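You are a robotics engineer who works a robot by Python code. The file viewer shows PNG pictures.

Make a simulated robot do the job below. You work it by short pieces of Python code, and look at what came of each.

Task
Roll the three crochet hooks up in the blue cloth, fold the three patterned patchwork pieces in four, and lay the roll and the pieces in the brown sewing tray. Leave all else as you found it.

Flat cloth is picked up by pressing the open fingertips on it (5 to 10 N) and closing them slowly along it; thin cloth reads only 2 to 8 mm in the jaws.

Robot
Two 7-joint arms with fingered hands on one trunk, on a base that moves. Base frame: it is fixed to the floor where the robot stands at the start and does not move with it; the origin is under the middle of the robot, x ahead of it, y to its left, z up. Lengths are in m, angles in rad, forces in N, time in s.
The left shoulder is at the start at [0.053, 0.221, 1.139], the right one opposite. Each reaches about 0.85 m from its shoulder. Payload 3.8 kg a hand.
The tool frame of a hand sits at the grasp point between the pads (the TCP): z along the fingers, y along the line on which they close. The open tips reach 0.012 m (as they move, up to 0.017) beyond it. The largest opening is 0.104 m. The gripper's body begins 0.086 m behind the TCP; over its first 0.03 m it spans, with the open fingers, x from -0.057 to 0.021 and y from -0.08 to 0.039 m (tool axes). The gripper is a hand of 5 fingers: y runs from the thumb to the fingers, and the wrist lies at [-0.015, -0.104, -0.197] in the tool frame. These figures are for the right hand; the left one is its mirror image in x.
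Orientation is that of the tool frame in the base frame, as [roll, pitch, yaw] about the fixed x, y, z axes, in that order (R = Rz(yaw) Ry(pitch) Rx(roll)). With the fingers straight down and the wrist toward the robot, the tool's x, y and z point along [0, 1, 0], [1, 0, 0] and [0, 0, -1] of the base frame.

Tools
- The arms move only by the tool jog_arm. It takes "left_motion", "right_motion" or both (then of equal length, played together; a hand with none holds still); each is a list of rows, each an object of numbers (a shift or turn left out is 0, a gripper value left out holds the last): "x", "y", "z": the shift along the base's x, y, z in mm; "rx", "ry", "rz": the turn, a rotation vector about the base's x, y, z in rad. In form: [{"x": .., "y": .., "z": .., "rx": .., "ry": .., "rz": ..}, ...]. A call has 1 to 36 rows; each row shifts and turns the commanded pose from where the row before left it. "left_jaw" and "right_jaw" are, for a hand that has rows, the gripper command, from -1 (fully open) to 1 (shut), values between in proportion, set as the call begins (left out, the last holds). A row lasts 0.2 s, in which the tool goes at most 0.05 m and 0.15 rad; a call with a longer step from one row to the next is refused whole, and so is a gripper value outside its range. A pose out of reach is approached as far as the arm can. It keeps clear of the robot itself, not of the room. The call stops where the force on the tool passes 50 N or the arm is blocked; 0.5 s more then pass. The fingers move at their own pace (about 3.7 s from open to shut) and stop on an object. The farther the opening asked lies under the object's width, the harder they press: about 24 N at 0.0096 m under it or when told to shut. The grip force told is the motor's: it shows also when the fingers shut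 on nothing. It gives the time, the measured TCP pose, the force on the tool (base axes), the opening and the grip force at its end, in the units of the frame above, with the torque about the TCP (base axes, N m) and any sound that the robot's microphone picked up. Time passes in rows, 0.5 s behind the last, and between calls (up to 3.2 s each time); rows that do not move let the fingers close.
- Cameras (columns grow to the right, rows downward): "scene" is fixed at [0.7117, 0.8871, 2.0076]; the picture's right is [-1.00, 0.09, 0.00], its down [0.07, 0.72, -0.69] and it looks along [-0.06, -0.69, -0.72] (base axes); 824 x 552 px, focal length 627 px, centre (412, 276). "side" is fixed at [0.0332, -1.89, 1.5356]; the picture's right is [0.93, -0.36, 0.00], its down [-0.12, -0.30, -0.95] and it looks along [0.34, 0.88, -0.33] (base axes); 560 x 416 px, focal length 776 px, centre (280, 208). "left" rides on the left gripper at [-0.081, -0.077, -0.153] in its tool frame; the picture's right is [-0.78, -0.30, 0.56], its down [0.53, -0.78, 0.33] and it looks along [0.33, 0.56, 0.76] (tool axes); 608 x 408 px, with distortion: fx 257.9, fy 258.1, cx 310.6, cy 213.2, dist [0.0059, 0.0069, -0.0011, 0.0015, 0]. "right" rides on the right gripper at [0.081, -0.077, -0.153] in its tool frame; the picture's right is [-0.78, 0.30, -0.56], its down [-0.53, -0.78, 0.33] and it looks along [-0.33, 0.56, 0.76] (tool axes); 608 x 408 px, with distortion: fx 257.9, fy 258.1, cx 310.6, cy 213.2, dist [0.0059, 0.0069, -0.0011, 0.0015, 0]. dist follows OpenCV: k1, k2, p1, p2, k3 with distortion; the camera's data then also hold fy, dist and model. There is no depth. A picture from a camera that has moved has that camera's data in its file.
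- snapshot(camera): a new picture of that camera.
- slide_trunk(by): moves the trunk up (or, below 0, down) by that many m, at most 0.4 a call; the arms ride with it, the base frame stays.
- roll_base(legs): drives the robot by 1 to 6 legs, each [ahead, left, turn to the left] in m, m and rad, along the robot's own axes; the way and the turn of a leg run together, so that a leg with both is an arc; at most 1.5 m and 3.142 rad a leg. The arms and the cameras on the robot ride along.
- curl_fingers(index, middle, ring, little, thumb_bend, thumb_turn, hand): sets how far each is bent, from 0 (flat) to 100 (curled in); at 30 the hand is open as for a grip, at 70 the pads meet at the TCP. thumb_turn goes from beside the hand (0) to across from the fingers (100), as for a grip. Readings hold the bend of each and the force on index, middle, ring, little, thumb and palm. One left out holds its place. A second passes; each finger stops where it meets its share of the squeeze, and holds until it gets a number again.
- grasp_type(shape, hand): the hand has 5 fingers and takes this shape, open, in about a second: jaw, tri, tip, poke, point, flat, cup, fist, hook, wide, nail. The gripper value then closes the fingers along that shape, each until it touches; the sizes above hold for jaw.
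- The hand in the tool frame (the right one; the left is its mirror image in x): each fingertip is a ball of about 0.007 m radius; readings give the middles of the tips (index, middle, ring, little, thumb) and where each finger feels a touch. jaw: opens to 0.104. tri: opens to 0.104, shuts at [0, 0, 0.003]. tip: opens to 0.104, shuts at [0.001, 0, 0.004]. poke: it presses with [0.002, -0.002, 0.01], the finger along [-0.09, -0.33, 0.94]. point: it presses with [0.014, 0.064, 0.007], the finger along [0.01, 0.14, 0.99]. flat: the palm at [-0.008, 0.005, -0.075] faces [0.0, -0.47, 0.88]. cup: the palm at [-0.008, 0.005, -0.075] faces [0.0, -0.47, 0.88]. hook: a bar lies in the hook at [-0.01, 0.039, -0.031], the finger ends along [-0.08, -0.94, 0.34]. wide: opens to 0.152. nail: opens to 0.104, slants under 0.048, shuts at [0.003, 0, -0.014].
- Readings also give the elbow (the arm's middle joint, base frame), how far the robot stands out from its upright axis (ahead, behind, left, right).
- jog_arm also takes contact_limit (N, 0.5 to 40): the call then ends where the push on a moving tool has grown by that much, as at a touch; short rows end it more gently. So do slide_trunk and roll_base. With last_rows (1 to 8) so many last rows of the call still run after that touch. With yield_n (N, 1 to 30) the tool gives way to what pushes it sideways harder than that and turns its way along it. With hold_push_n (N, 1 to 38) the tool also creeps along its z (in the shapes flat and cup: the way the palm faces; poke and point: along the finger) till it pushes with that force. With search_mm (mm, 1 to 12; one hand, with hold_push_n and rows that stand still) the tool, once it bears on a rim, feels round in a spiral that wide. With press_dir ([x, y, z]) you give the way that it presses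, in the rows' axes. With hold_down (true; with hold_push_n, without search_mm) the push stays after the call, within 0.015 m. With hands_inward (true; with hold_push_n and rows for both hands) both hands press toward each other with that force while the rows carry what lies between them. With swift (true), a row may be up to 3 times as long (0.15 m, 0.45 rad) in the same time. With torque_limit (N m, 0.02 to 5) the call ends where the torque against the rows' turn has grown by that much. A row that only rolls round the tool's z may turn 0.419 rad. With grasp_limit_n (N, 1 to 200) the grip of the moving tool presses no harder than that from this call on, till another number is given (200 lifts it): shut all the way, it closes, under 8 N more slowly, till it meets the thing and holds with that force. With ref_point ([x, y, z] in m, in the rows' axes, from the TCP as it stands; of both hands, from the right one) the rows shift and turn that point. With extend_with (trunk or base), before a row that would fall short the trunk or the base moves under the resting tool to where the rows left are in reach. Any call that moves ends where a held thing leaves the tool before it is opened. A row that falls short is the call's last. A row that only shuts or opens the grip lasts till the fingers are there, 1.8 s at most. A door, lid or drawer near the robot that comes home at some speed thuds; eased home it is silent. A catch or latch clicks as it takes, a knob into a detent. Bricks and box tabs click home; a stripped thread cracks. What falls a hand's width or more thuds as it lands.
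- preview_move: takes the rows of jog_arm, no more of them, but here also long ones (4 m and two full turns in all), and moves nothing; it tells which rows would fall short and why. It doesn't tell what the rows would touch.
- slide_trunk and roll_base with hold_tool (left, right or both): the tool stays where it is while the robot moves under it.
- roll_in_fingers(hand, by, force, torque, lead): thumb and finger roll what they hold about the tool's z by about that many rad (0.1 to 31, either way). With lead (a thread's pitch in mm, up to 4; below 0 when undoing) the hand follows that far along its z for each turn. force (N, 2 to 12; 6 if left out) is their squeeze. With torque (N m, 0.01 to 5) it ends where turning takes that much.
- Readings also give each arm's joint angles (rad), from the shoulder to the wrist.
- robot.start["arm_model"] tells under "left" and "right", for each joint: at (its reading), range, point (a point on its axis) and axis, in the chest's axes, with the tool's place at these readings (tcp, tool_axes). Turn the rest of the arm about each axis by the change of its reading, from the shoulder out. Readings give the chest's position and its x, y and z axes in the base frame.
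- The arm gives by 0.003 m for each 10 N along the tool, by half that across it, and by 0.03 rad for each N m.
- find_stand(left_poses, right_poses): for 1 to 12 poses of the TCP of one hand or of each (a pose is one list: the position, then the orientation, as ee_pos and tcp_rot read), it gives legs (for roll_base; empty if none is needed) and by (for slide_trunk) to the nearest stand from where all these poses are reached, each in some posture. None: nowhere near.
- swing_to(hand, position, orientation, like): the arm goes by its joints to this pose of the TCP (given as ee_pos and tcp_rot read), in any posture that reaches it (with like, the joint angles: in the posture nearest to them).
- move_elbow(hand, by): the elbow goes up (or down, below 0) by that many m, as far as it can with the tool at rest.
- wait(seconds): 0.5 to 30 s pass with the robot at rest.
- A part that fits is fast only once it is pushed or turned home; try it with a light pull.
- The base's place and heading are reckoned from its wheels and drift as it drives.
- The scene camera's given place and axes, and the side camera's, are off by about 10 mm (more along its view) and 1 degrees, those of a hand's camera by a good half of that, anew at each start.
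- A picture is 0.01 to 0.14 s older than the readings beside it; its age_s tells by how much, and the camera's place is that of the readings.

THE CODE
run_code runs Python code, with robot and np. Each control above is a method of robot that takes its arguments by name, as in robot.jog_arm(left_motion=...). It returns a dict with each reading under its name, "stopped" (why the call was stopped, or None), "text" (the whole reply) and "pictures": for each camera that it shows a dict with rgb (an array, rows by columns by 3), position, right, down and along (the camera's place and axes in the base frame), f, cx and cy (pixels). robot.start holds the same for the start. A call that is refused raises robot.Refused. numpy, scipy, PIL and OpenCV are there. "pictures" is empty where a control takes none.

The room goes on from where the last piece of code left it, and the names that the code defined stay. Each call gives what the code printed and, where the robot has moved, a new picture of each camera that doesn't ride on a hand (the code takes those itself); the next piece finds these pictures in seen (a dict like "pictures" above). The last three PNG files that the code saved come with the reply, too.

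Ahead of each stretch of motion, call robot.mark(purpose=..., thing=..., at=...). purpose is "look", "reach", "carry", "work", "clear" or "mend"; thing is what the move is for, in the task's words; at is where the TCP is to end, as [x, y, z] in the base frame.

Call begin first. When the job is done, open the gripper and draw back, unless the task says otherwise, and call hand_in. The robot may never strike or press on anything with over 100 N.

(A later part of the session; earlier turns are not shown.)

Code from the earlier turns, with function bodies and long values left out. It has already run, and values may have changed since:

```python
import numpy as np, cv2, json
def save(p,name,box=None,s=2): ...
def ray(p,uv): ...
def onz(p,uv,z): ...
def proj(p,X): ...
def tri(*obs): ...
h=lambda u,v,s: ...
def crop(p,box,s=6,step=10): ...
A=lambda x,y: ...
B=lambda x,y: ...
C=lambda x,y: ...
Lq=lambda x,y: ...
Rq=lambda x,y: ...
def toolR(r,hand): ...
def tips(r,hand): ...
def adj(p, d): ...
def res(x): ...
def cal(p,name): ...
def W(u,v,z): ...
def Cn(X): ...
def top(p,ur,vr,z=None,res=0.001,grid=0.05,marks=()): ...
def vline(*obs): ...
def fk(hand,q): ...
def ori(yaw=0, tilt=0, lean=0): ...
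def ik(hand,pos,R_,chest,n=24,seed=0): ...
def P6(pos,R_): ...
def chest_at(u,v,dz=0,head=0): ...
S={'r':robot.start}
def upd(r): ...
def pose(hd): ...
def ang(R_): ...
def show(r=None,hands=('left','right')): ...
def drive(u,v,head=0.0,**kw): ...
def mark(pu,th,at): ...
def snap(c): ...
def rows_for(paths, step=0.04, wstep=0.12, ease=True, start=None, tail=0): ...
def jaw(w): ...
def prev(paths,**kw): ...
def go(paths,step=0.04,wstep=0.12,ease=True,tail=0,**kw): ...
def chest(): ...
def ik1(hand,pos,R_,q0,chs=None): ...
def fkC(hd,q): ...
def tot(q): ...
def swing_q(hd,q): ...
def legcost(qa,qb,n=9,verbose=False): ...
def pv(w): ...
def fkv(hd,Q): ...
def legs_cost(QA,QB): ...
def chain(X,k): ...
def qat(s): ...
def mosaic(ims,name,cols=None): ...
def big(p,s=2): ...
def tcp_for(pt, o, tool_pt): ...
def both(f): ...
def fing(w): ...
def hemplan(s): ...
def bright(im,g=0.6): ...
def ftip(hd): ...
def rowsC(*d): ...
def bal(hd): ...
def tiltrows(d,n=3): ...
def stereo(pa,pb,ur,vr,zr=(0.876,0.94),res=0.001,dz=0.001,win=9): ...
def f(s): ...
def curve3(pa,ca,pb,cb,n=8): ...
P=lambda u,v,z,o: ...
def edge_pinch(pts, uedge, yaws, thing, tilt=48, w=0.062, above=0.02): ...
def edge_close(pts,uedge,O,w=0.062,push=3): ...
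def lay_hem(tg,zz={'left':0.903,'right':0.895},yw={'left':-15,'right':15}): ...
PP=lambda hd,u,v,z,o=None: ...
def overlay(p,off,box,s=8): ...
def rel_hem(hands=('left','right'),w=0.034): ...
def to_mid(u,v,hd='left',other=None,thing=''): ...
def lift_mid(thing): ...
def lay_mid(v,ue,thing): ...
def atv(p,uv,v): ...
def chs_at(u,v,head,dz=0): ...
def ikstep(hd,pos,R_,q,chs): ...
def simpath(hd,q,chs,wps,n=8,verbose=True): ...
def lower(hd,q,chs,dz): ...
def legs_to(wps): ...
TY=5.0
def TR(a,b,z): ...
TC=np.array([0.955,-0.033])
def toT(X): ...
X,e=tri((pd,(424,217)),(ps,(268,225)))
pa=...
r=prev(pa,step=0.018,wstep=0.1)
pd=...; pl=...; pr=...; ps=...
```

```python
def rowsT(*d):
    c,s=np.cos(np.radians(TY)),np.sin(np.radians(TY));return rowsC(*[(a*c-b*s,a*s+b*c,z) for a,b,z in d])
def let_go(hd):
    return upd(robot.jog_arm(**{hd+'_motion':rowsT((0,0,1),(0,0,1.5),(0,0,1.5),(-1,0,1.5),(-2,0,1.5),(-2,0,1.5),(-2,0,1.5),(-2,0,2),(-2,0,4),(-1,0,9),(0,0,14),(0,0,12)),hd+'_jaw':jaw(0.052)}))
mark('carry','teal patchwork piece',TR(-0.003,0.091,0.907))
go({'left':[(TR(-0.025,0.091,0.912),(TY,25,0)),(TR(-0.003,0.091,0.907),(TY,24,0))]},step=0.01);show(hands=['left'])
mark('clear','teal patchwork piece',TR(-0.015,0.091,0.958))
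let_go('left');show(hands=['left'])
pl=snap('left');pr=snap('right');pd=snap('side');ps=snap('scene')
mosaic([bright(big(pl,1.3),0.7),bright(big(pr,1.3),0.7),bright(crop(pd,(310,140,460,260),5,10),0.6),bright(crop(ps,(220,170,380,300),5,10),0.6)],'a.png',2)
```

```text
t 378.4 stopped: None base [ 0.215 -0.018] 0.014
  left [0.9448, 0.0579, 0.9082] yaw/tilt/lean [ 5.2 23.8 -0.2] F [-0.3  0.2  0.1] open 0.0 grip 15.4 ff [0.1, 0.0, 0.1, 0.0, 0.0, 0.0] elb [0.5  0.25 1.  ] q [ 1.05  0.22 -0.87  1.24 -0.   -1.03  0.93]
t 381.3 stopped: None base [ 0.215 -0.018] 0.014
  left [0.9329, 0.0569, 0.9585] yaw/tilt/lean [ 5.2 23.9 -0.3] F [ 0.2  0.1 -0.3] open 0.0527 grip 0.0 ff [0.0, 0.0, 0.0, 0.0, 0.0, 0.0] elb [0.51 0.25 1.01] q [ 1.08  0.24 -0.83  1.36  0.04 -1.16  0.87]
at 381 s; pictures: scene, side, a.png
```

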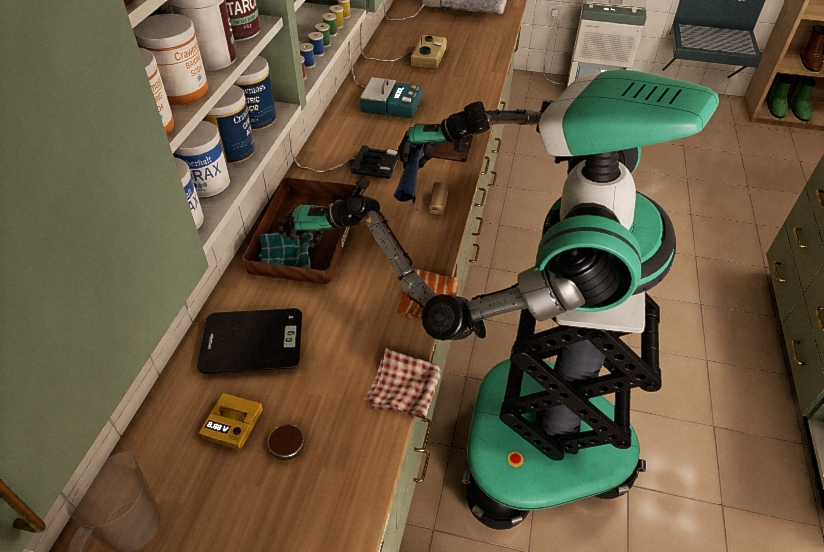

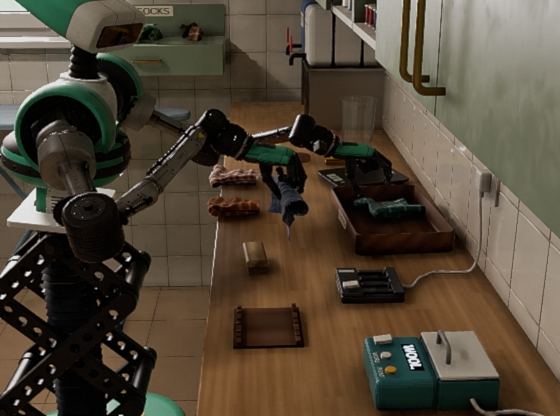

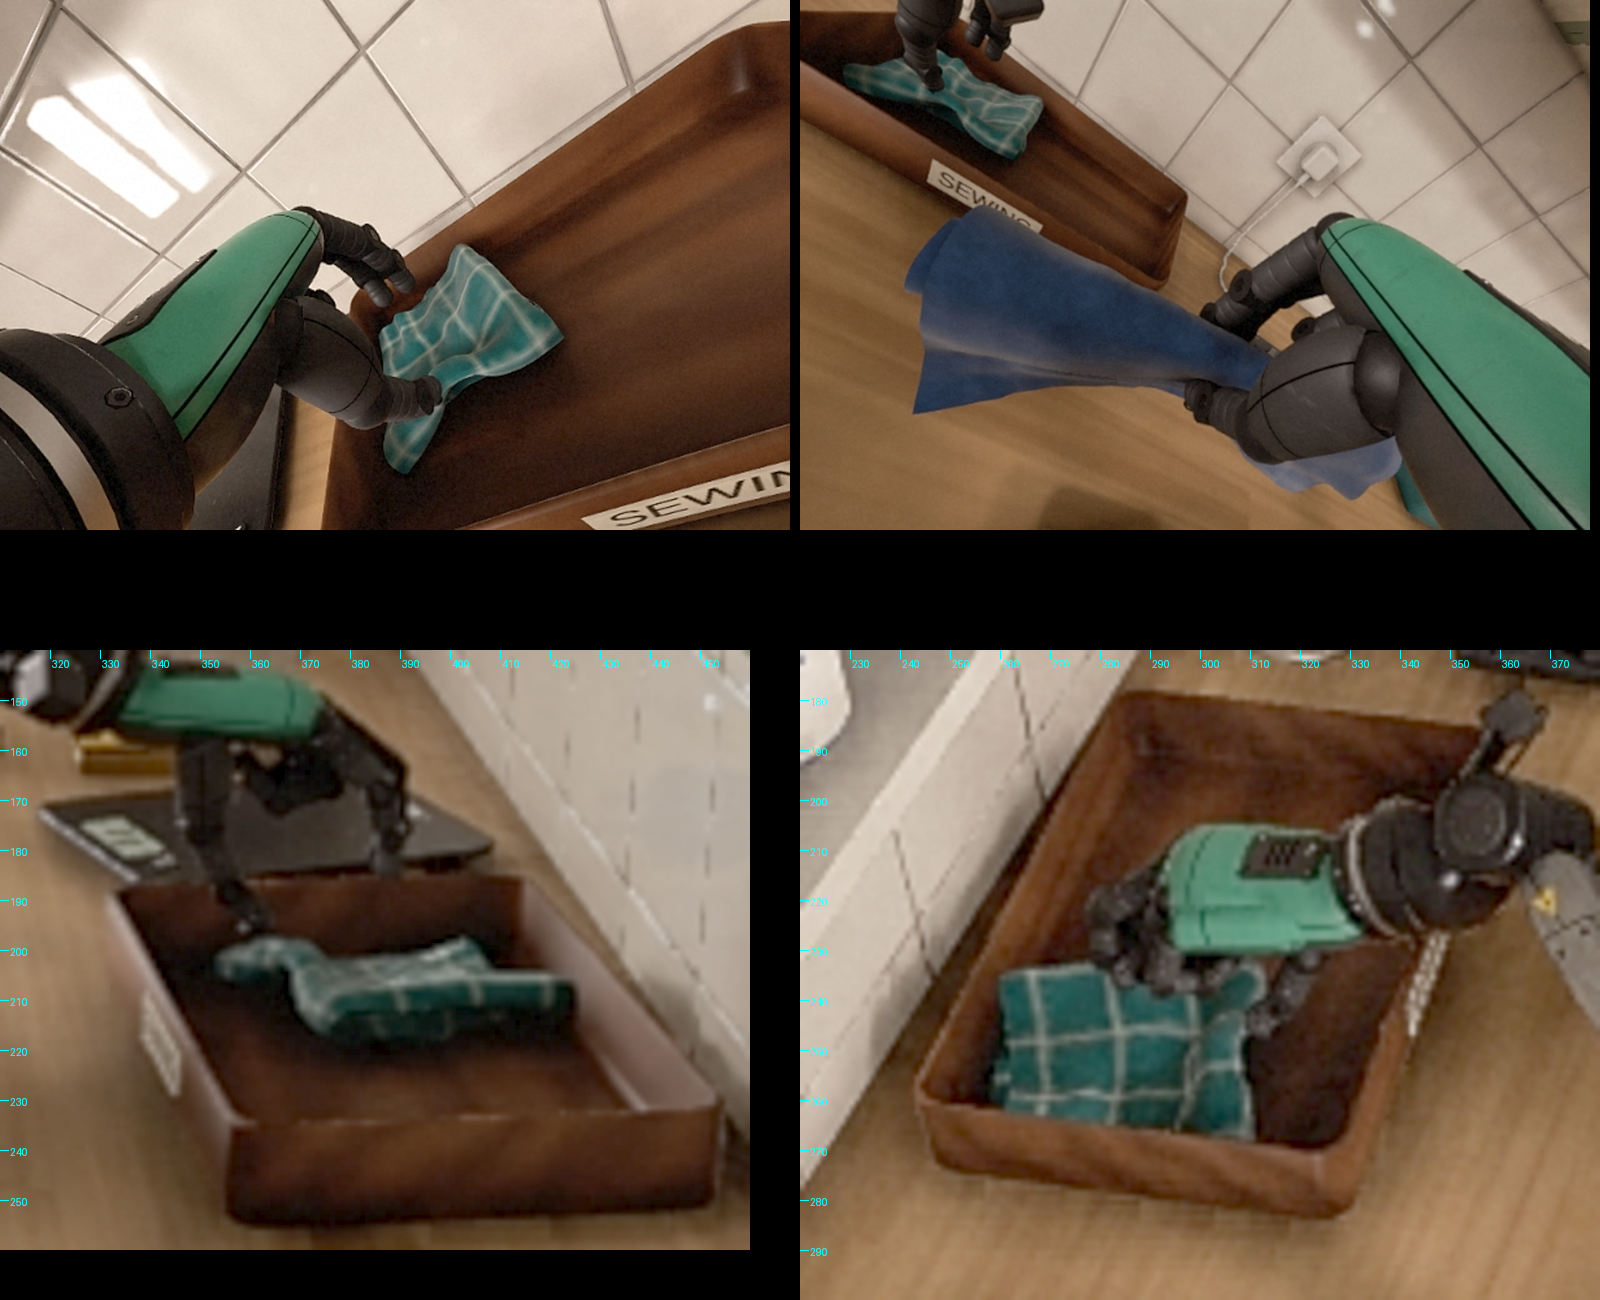

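```python
pa={'left':[((0.90,0.08,1.0),(3,25,0)),((0.82,0.17,1.025),(-6,27,0)),((0.775,0.215,1.025),(-14,28,0)),((0.77,0.22,1.022),(-15,28,0))],
    'right':[((0.755,-0.205,1.035),(4,22,0)),(TR(-0.075,-0.05,1.035),(TY,26,0)),(TR(0.012,-0.035,1.0),(TY+1,30,0)),(TR(0.025,-0.035,0.952),(TY+1,31,0))]}
r=prev(pa,step=0.028)
for hd in pa: simpath(hd,S['r'][hd+'_joint angles'],chest(),[(str(i),)+w for i,w in enumerate(pa[hd])])
if 'every row' in r['text']:
    mark('carry','blue cloth roll with the crochet hooks',TR(-0.047,-0.035,0.897))
    go(pa,step=0.028);show()
    pl=snap('left');pr=snap('right');pd=snap('side');ps=snap('scene')
    mosaic([bright(big(pl,1.3),0.7),bright(big(pr,1.3),0.7),bright(crop(pd,(310,140,460,260),5,10),0.6),bright(crop(ps,(220,160,380,300),5,10),0.6)],'a.png',2)
```

```text
16 rows: every row is in reach
left fingertips at the last pose, as now bent (base frame): [[0.821, -0.061, 1.034], [0.831, -0.046, 1.034], [0.787, 0.002, 1.067], [0.79, 0.015, 1.073], [0.776, -0.02, 1.003]]
right fingertips at the last pose, as now bent (base frame): [[0.918, -0.368, 0.951], [0.915, -0.384, 0.952], [0.868, -0.391, 1.006], [0.863, -0.402, 1.01], [0.895, -0.372, 0.938]]
  l 0        err 0.000 elb [0.5  0.29 1.01] maxv 0.29 q [ 1.05  0.37 -0.78  1.6   0.13 -1.25  0.81]
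  l 1        err 0.000 elb [0.42 0.4  1.01] maxv 0.40 q [ 0.83  0.8  -0.57  2.03  0.45 -1.16  0.68]
  l 2        err 0.000 elb [0.35 0.46 1.05] maxv 0.46 q [ 0.61  1.11 -0.38  2.16  0.74 -0.9   0.59]
  l 3        err 0.000 elb [0.34 0.47 1.06] maxv 0.47 q [ 0.57  1.16 -0.36  2.17  0.77 -0.85  0.58]
  r 0        err 0.000 elb [ 0.41 -0.47  1.04] maxv -0.47 q [ 0.83  0.97 -0.56  2.27  0.55 -1.35  0.85]
  r 1        err 0.000 elb [ 0.51 -0.35  1.03] maxv -0.35 q [ 1.12  0.45 -0.82  1.7   0.28 -1.25  0.78]
  r 2        err 0.000 elb [ 0.53 -0.29  1.04] maxv -0.29 q [ 1.19  0.28 -0.88  1.26  0.18 -0.93  0.77]
  r 3        err 0.000 elb [ 0.52 -0.28  1.03] maxv -0.28 q [ 1.14  0.24 -0.9   1.15  0.1  -0.79  0.82]
t 384.9 stopped: None base [ 0.215 -0.018] 0.014
  left [0.7697, 0.2201, 1.0219] yaw/tilt/lean [-15.1  28.1   0.2] F [-0.2 -0.3 -0.1] open 0.0527 grip 0.1 ff [0.0, 0.0, 0.1, 0.0, 0.0, 0.0] elb [0.34 0.47 1.06] q [ 0.57  1.16 -0.37  2.17  0.77 -0.85  0.59]
  right [0.983, -0.0654, 0.952] yaw/tilt/lean [ 6.1 31.3  0.2] F [-0.   0.3 -0.8] open 0.0019 grip 10.0 ff [0.0, 0.0, 0.0, 0.0, 0.5, 0.1] elb [ 0.52 -0.28  1.02] q [ 1.14  0.24 -0.9   1.16  0.09 -0.79  0.83]
at 385 s; pictures: scene, side, a.png
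```

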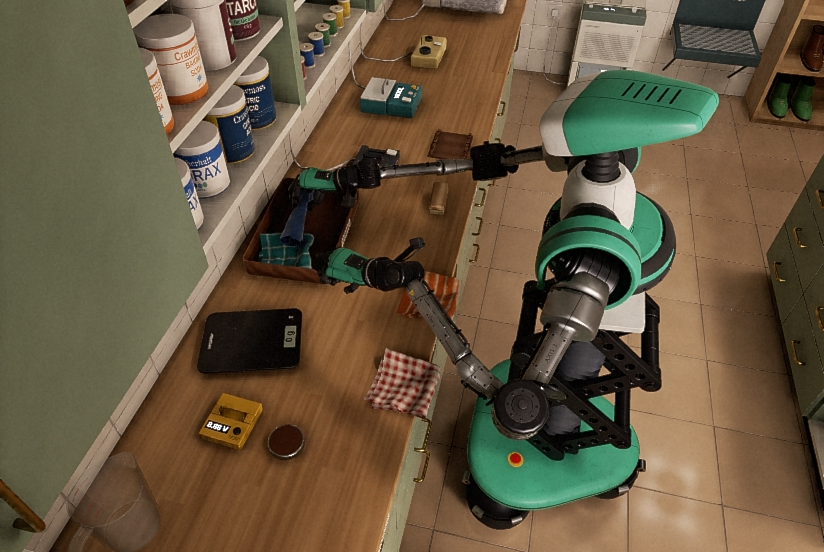

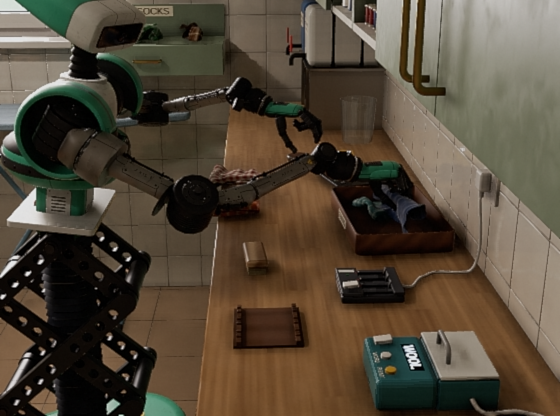

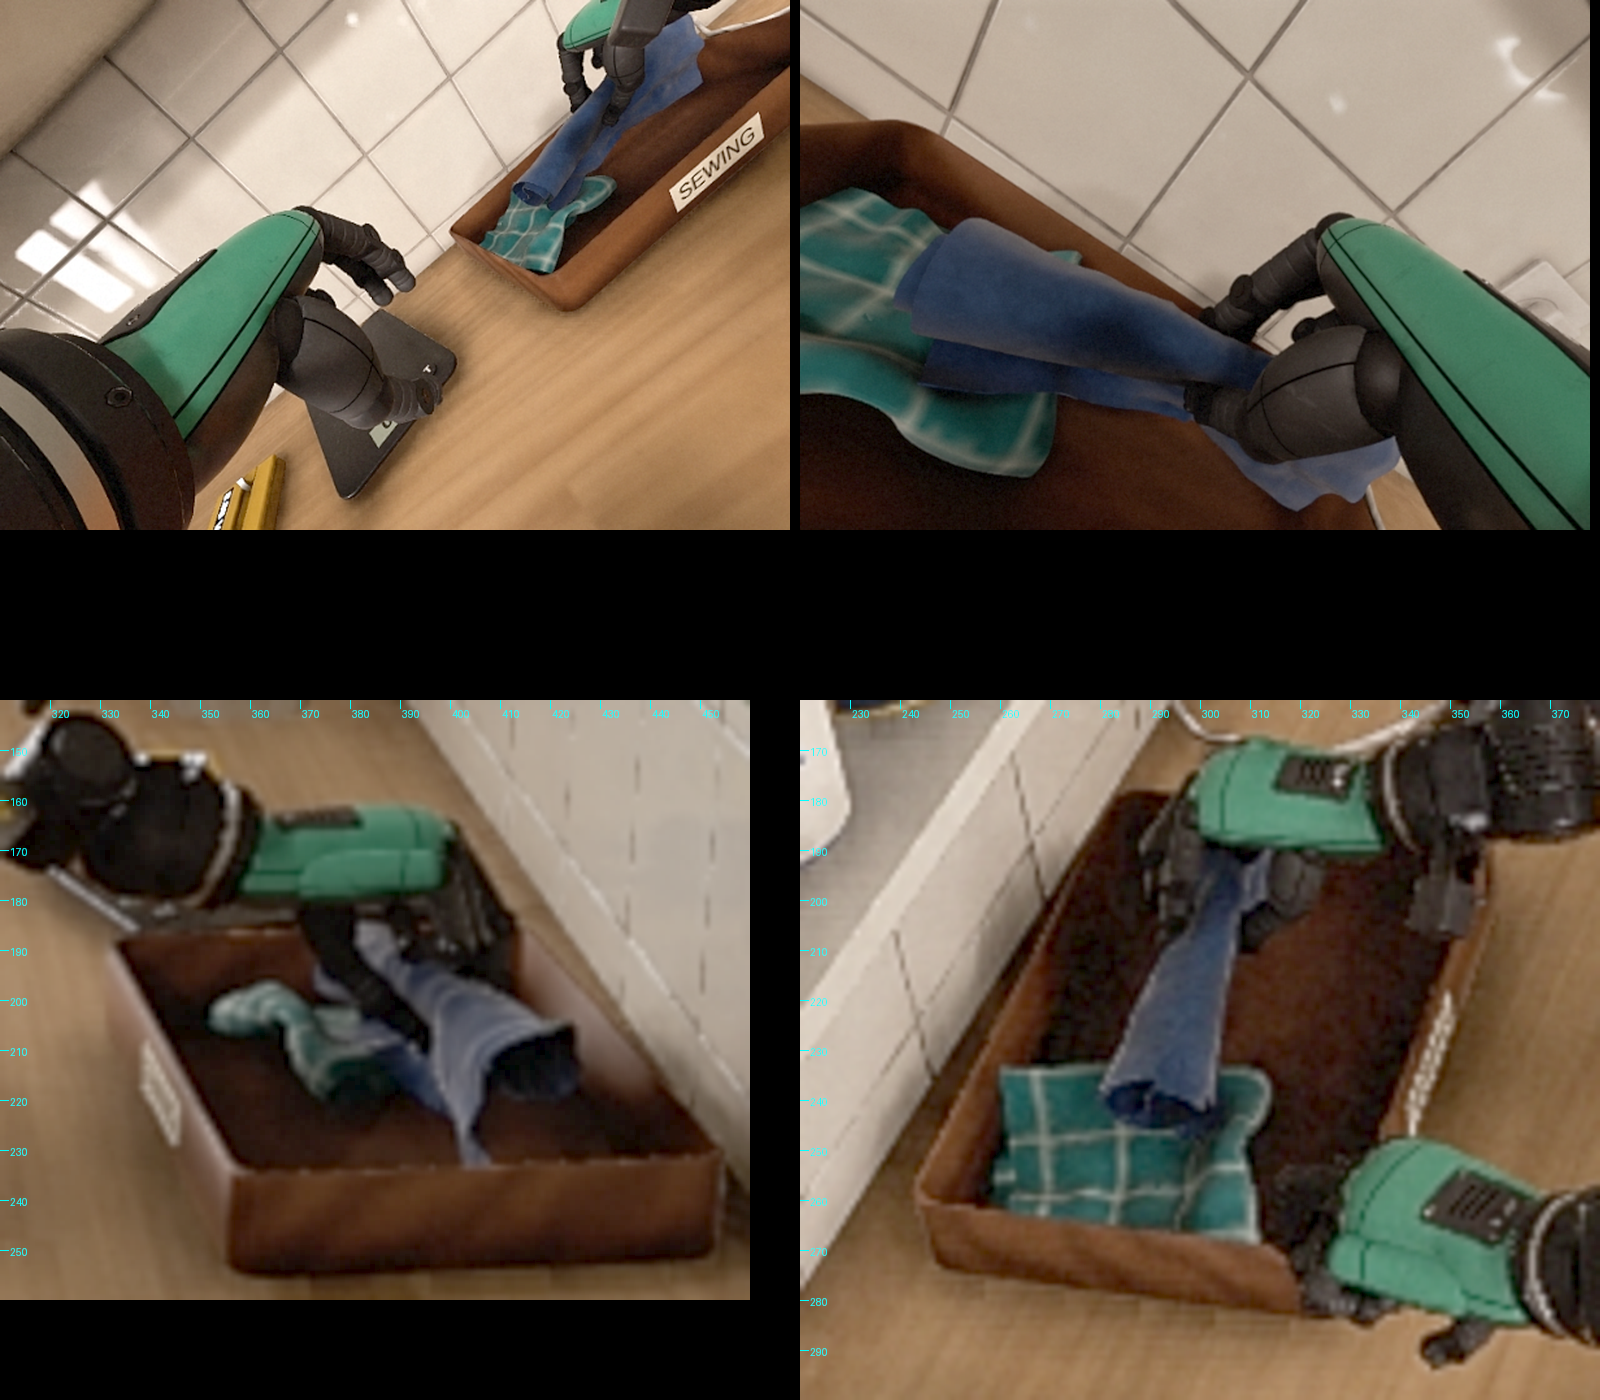

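```python
mosaic([bright(crop(pl,(340,0,608,240),5,20),0.6)],'a.png',1)
for nm,a,b in (('tail right tip',(703,82),(1297,511)),('tail left tip',(556,207),(918,385)),('right end top',(692,15),(1397,445))):
    X,e=tri((pl,(a[0]/1.3,a[1]/1.3)),(pr,((b[0]-800)/1.3,b[1]/1.3)));print(nm,toT(X),e)
print(S['r']['right_fingertips'])
```

```text
tail right tip [ 0.004 -0.141  0.9  ] [0.0019, 0.0019]
tail left tip [-0.014  0.072  0.911] [0.0099, 0.0099]
right end top [ 0.018 -0.163  0.966] [0.0034, 0.0034]
[[0.0089, 0.0032, 0.0044], [-0.0079, 0.0041, 0.0051], [-0.0249, -0.0049, -0.0658], [-0.037, -0.0054, -0.0698], [-0.0028, -0.0214, 0.0041]]
at 385 s; pictures: a.png
```

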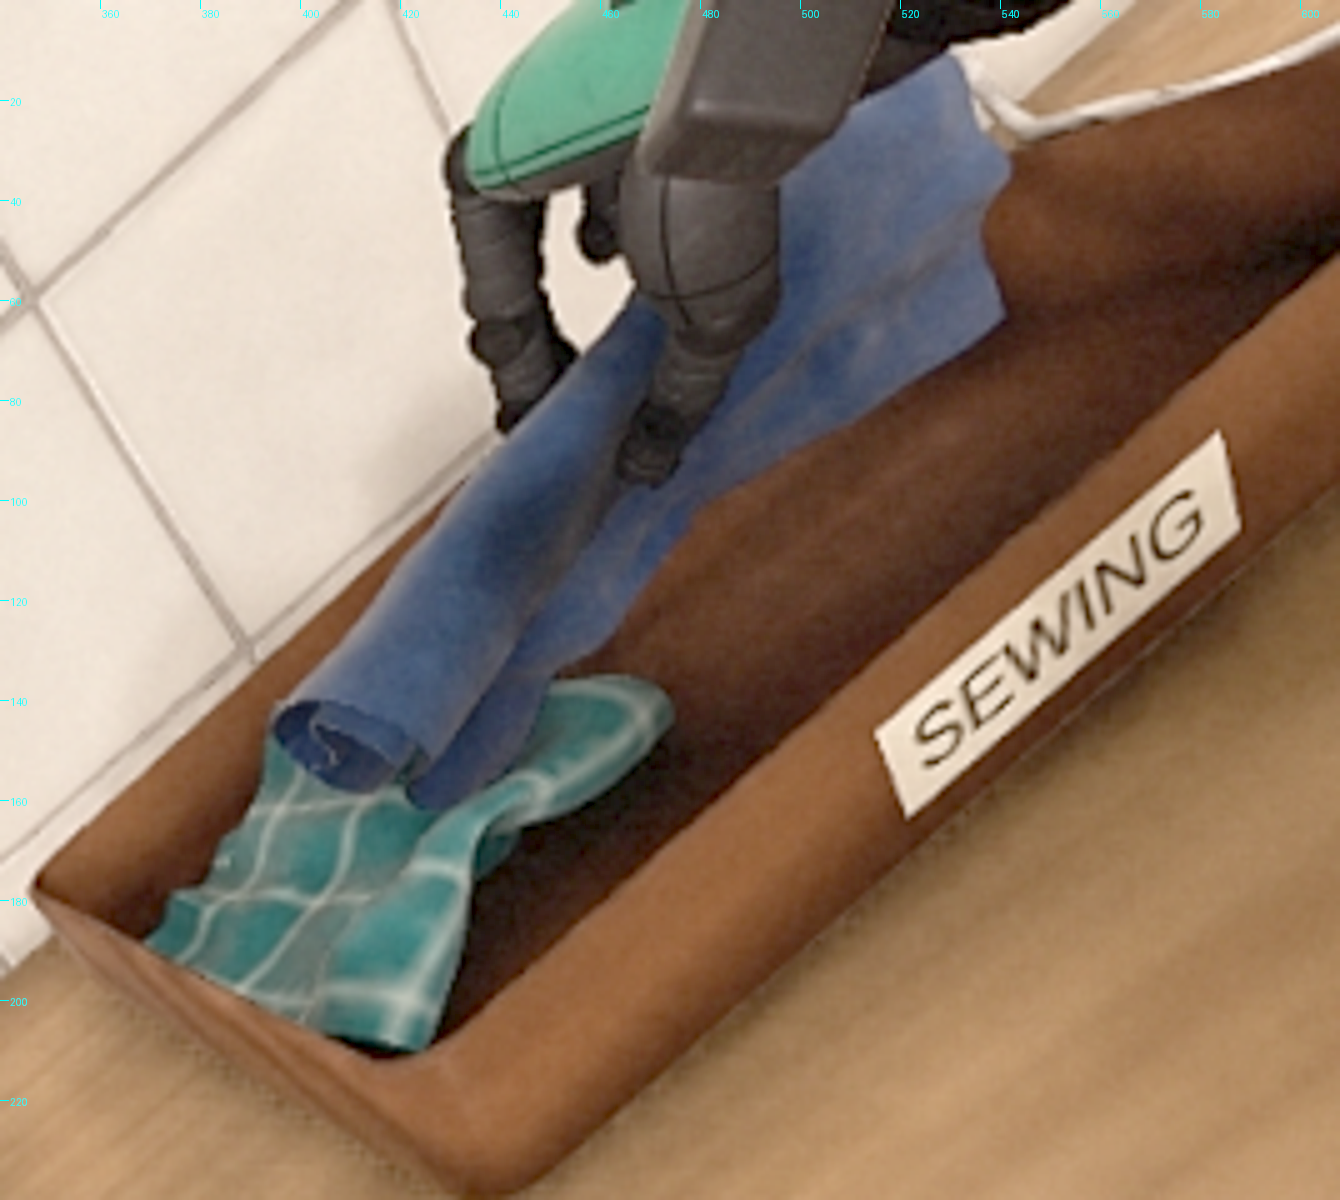

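```python
pa={'right':[(TR(0.02,-0.028,0.938),(TY+1,30,0)),(TR(-0.01,-0.027,0.925),(TY+1,24,0)),(TR(-0.036,-0.027,0.912),(TY+1,10,0)),(TR(-0.047,-0.027,0.898),(TY+1,-5,0))]}
r=prev(pa,step=0.012,wstep=0.08)
if 'every row' in r['text']:
    go(pa,step=0.012,wstep=0.08);show(hands=['right'])
    pl=snap('left');pr=snap('right');pd=snap('side');ps=snap('scene')
    mosaic([bright(crop(pl,(340,0,608,240),3,20),0.6),bright(big(pr,1.3),0.7),bright(crop(pd,(310,140,460,260),5,10),0.6),bright(crop(ps,(220,160,380,300),5,10),0.6)],'a.png',2)
```

```text
12 rows: every row is in reach
right fingertips at the last pose, as now bent (base frame): [[0.847, -0.342, 0.894], [0.846, -0.359, 0.893], [0.838, -0.375, 0.965], [0.836, -0.386, 0.969], [0.822, -0.347, 0.896]]
t 387.9 stopped: None base [ 0.215 -0.018] 0.014
  right [0.91, -0.0634, 0.8985] yaw/tilt/lean [ 6.2 -4.8 -0.3] F [0.4 0.4 0.3] open 0.0011 grip 9.5 ff [0.1, 0.0, 0.0, 0.0, 0.4, 0.0] elb [ 0.54 -0.25  1.06] q [ 1.26  0.12 -0.85  0.94  0.55 -1.28  0.49]
at 390 s; pictures: scene, side, a.png
```

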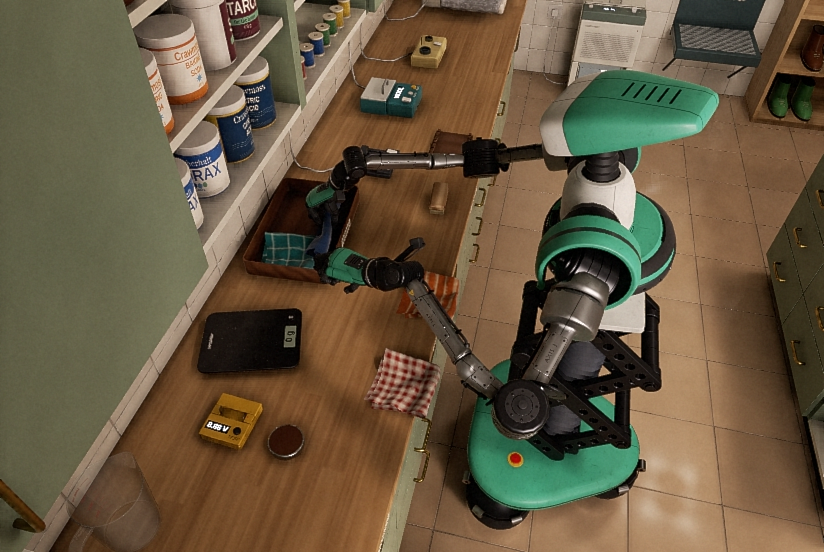

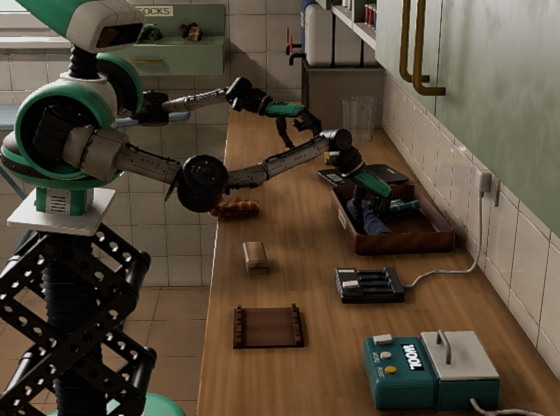

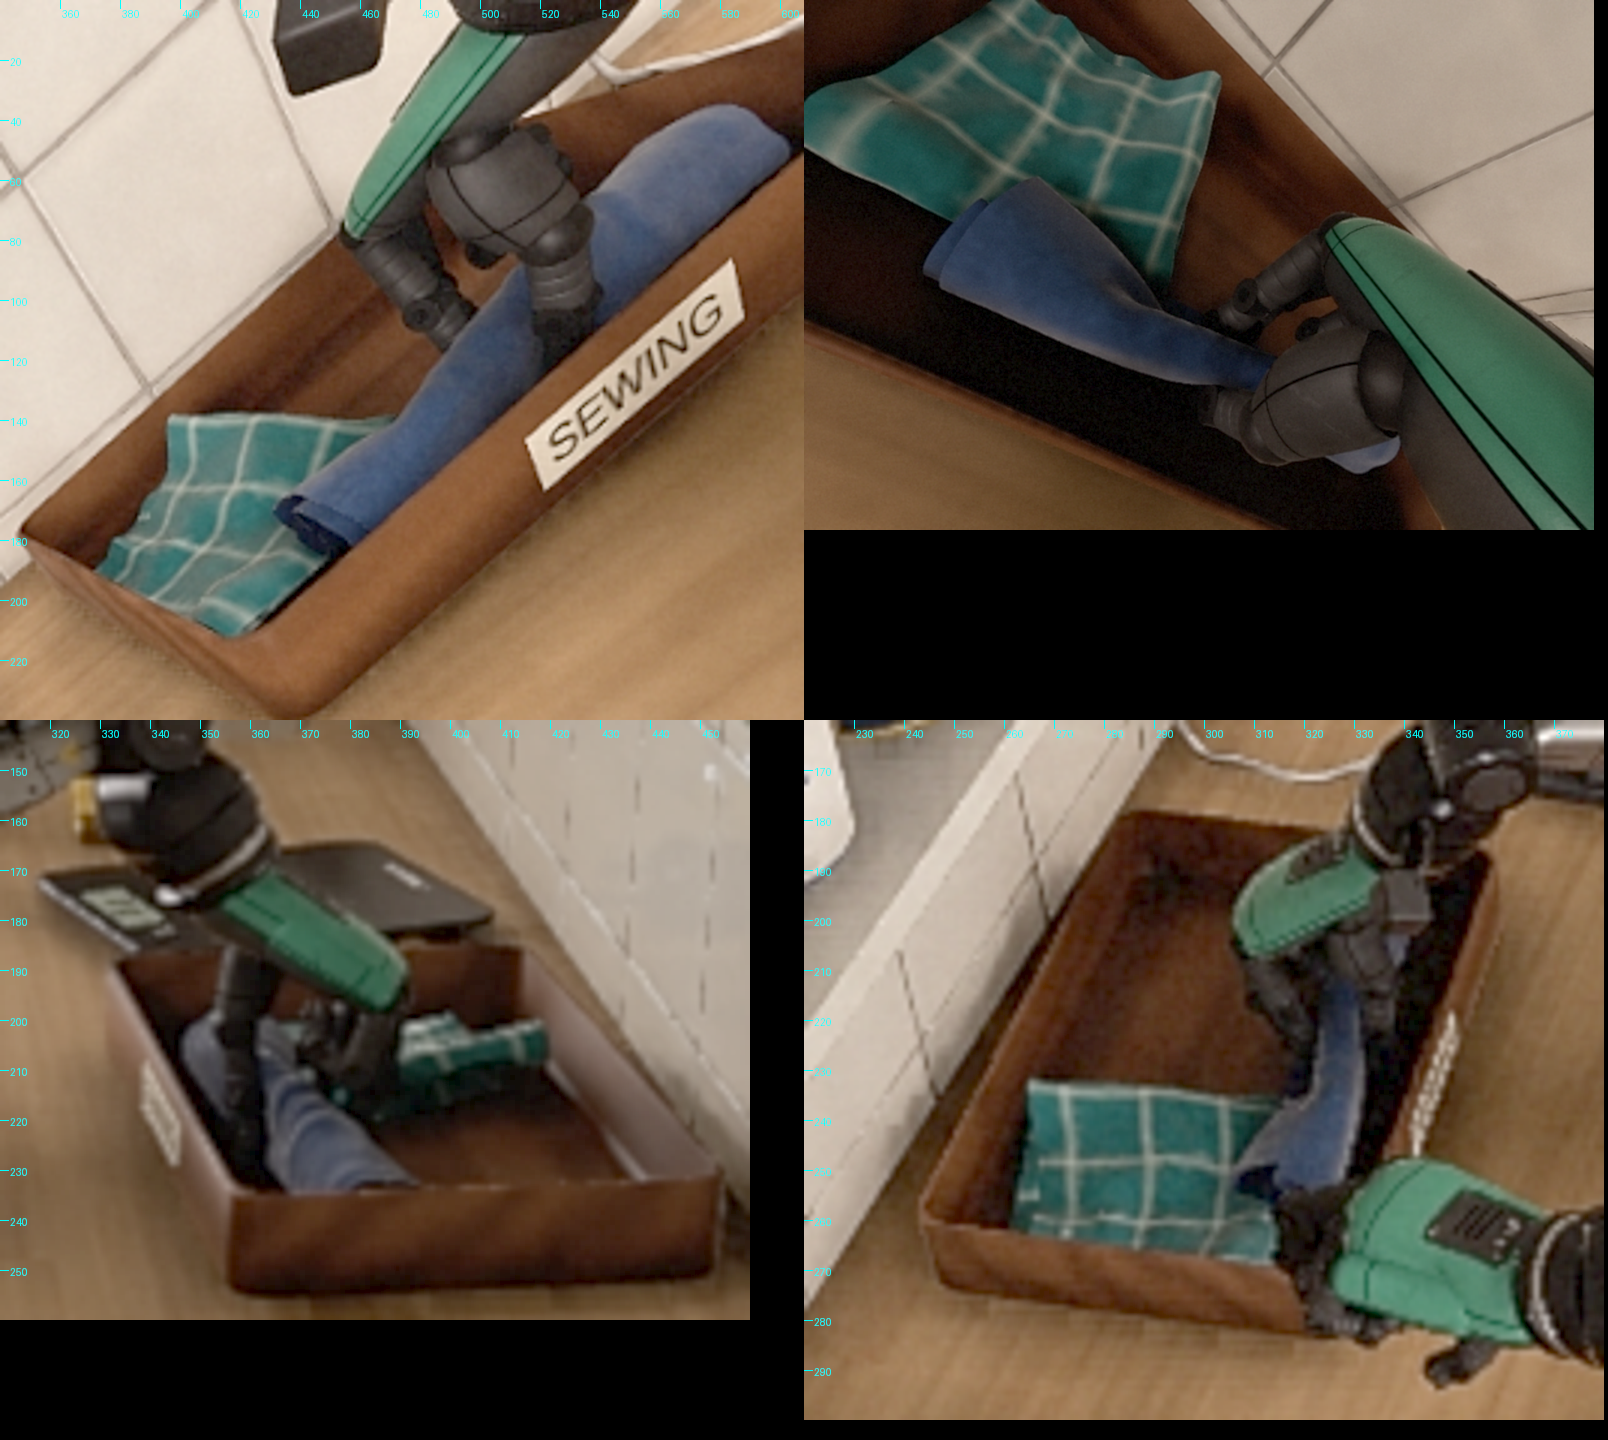

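```python
mark('clear','blue cloth roll with the crochet hooks',TR(-0.046,-0.027,0.965))
upd(robot.jog_arm(right_motion=rowsT((0,0,0),(0,0,0),(0,0,0),(0,0,0.5),(0.5,0,0.5),(0.5,0,0.5),(0.5,0,0.5),(0.5,0,1),(0,0,2),(0,0,5),(0,0,10),(0,0,15),(0,0,17),(0,0,12)),right_jaw=jaw(0.054)));show(hands=['right'])
pl=snap('left');pr=snap('right');pd=snap('side');ps=snap('scene')
mosaic([bright(crop(pl,(340,0,608,240),3,20),0.6),bright(big(pr,1.3),0.6),bright(crop(pd,(310,140,460,260),5,10),0.6),bright(crop(ps,(220,160,380,300),5,10),0.6)],'a.png',2)
```

```text
t 395.1 stopped: None base [ 0.215 -0.018] 0.014
  right [0.9127, -0.0633, 0.9622] yaw/tilt/lean [ 6.2 -4.7 -0.3] F [ 0.3 -0.2 -0.2] open 0.0543 grip 0.0 ff [0.0, 0.0, 0.1, 0.0, 0.1, 0.1] elb [ 0.55 -0.25  1.09] q [ 1.37  0.12 -0.84  0.94  0.61 -1.38  0.48]
at 395 s; pictures: scene, side, a.png
```

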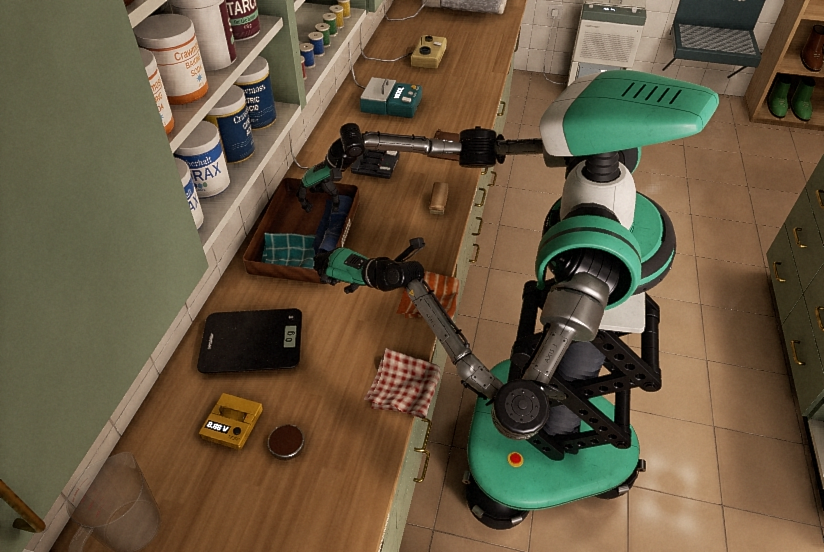

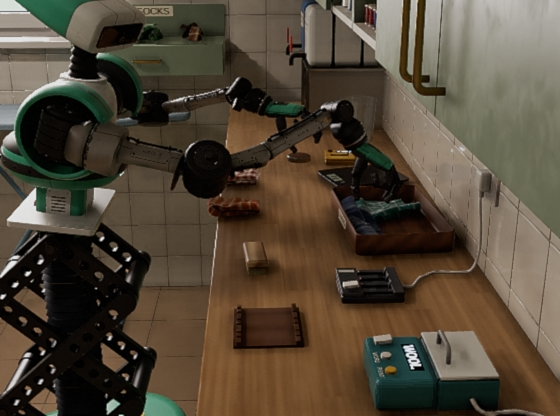

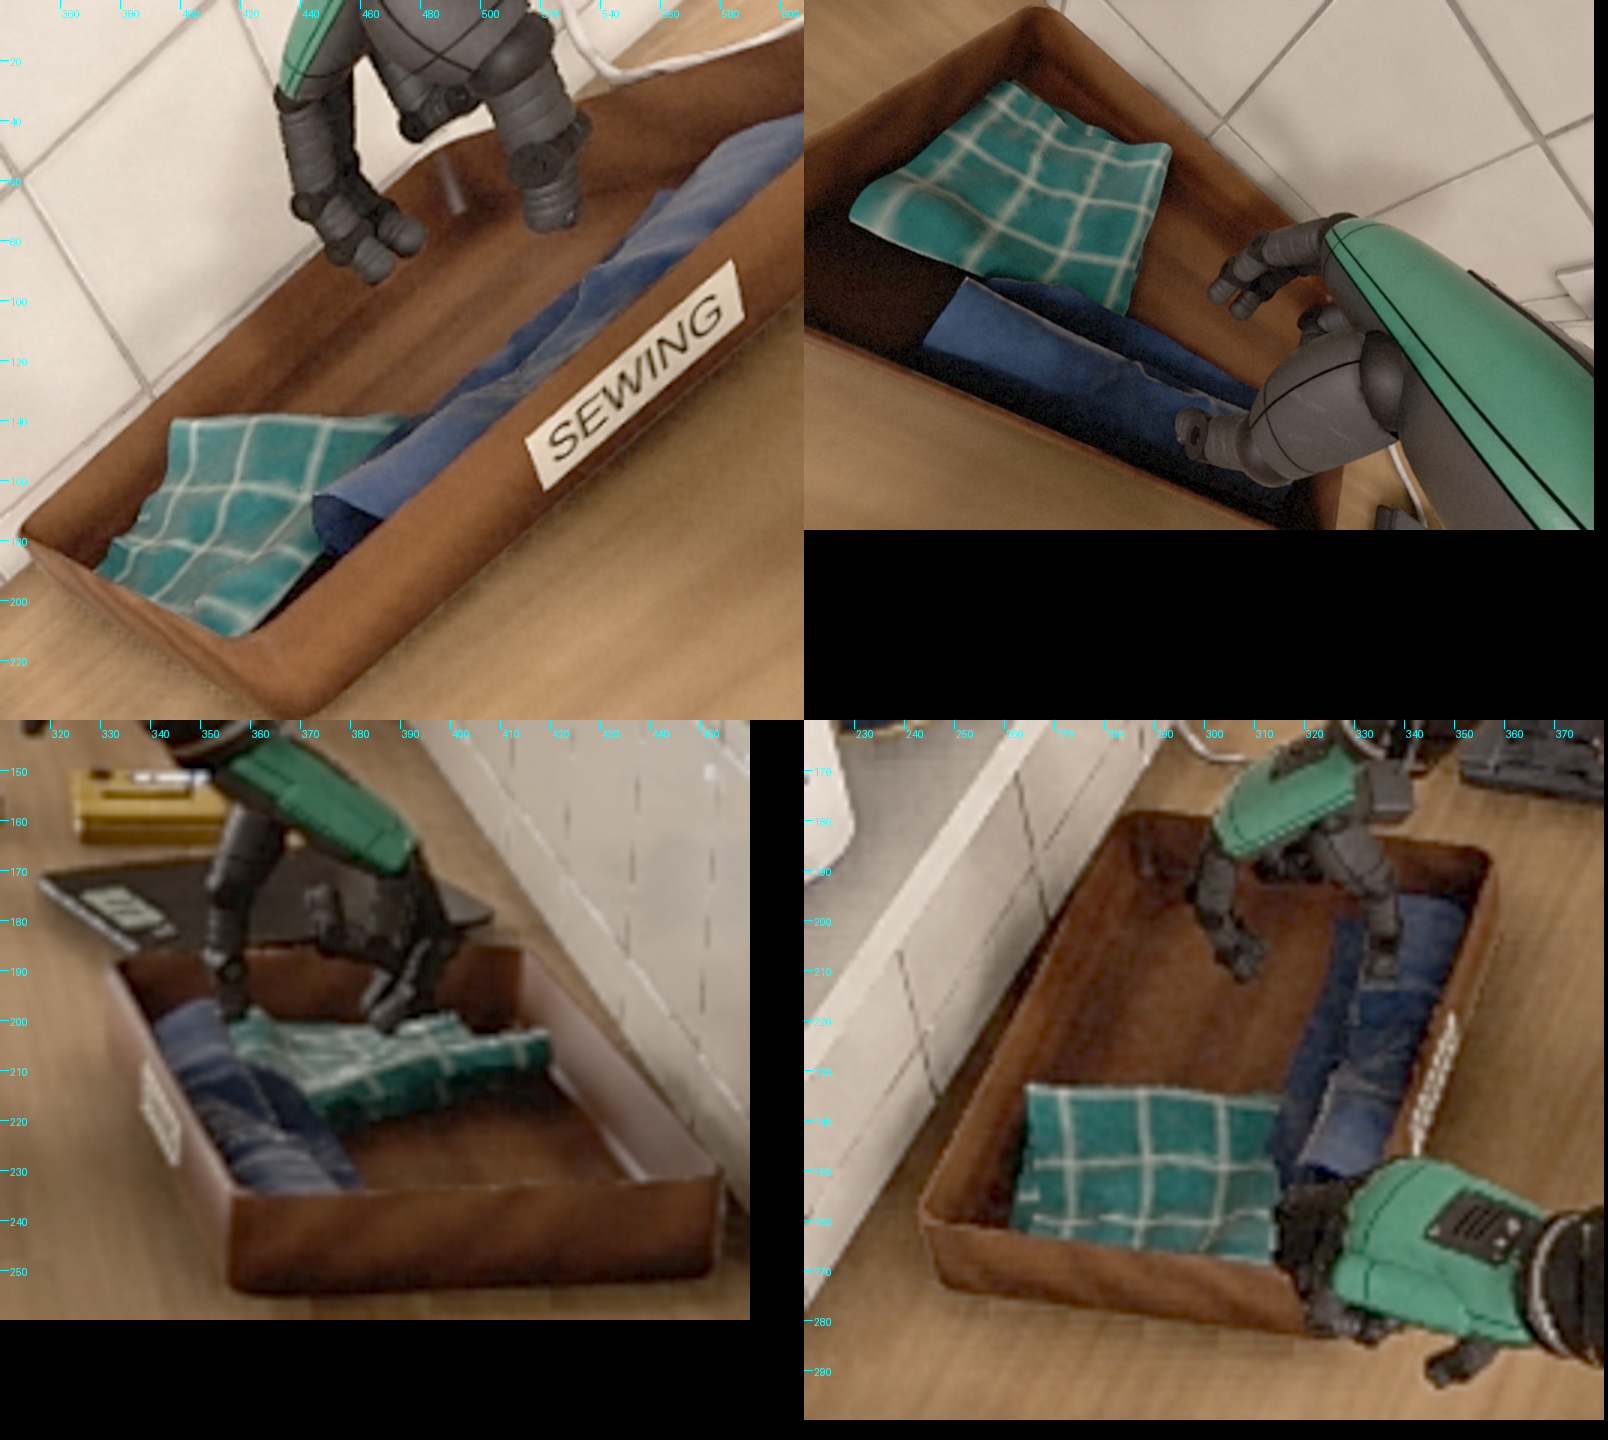

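```python
def avg(c,n=4):
    ps=[snap(c) for i in range(n)];p=dict(ps[0]);p['rgb']=np.mean([q['rgb'].astype(float) for q in ps],axis=0).astype(np.uint8);return p
pr=avg('right');pl=avg('left');ps=avg('scene');pd=avg('side')
mk=[TR(a,b,0)[:2] for a in (-.106,.106) for b in (-.164,.164)]
mosaic([bright(top(pr,(0.82,1.08),(-0.24,0.17),res=0.0005,z=0.895,marks=mk),0.45),bright(top(ps,(0.82,1.08),(-0.278,0.132),res=0.0005,z=0.895),0.5)],'a.png',1)
mosaic([bright(crop(pl,(420,130,500,210),9,10),0.5),bright(crop(pr,(60,190,330,360),3,20),0.4)],'b.png',2)
```

```text
at 395 s; pictures: a.png, b.png
```

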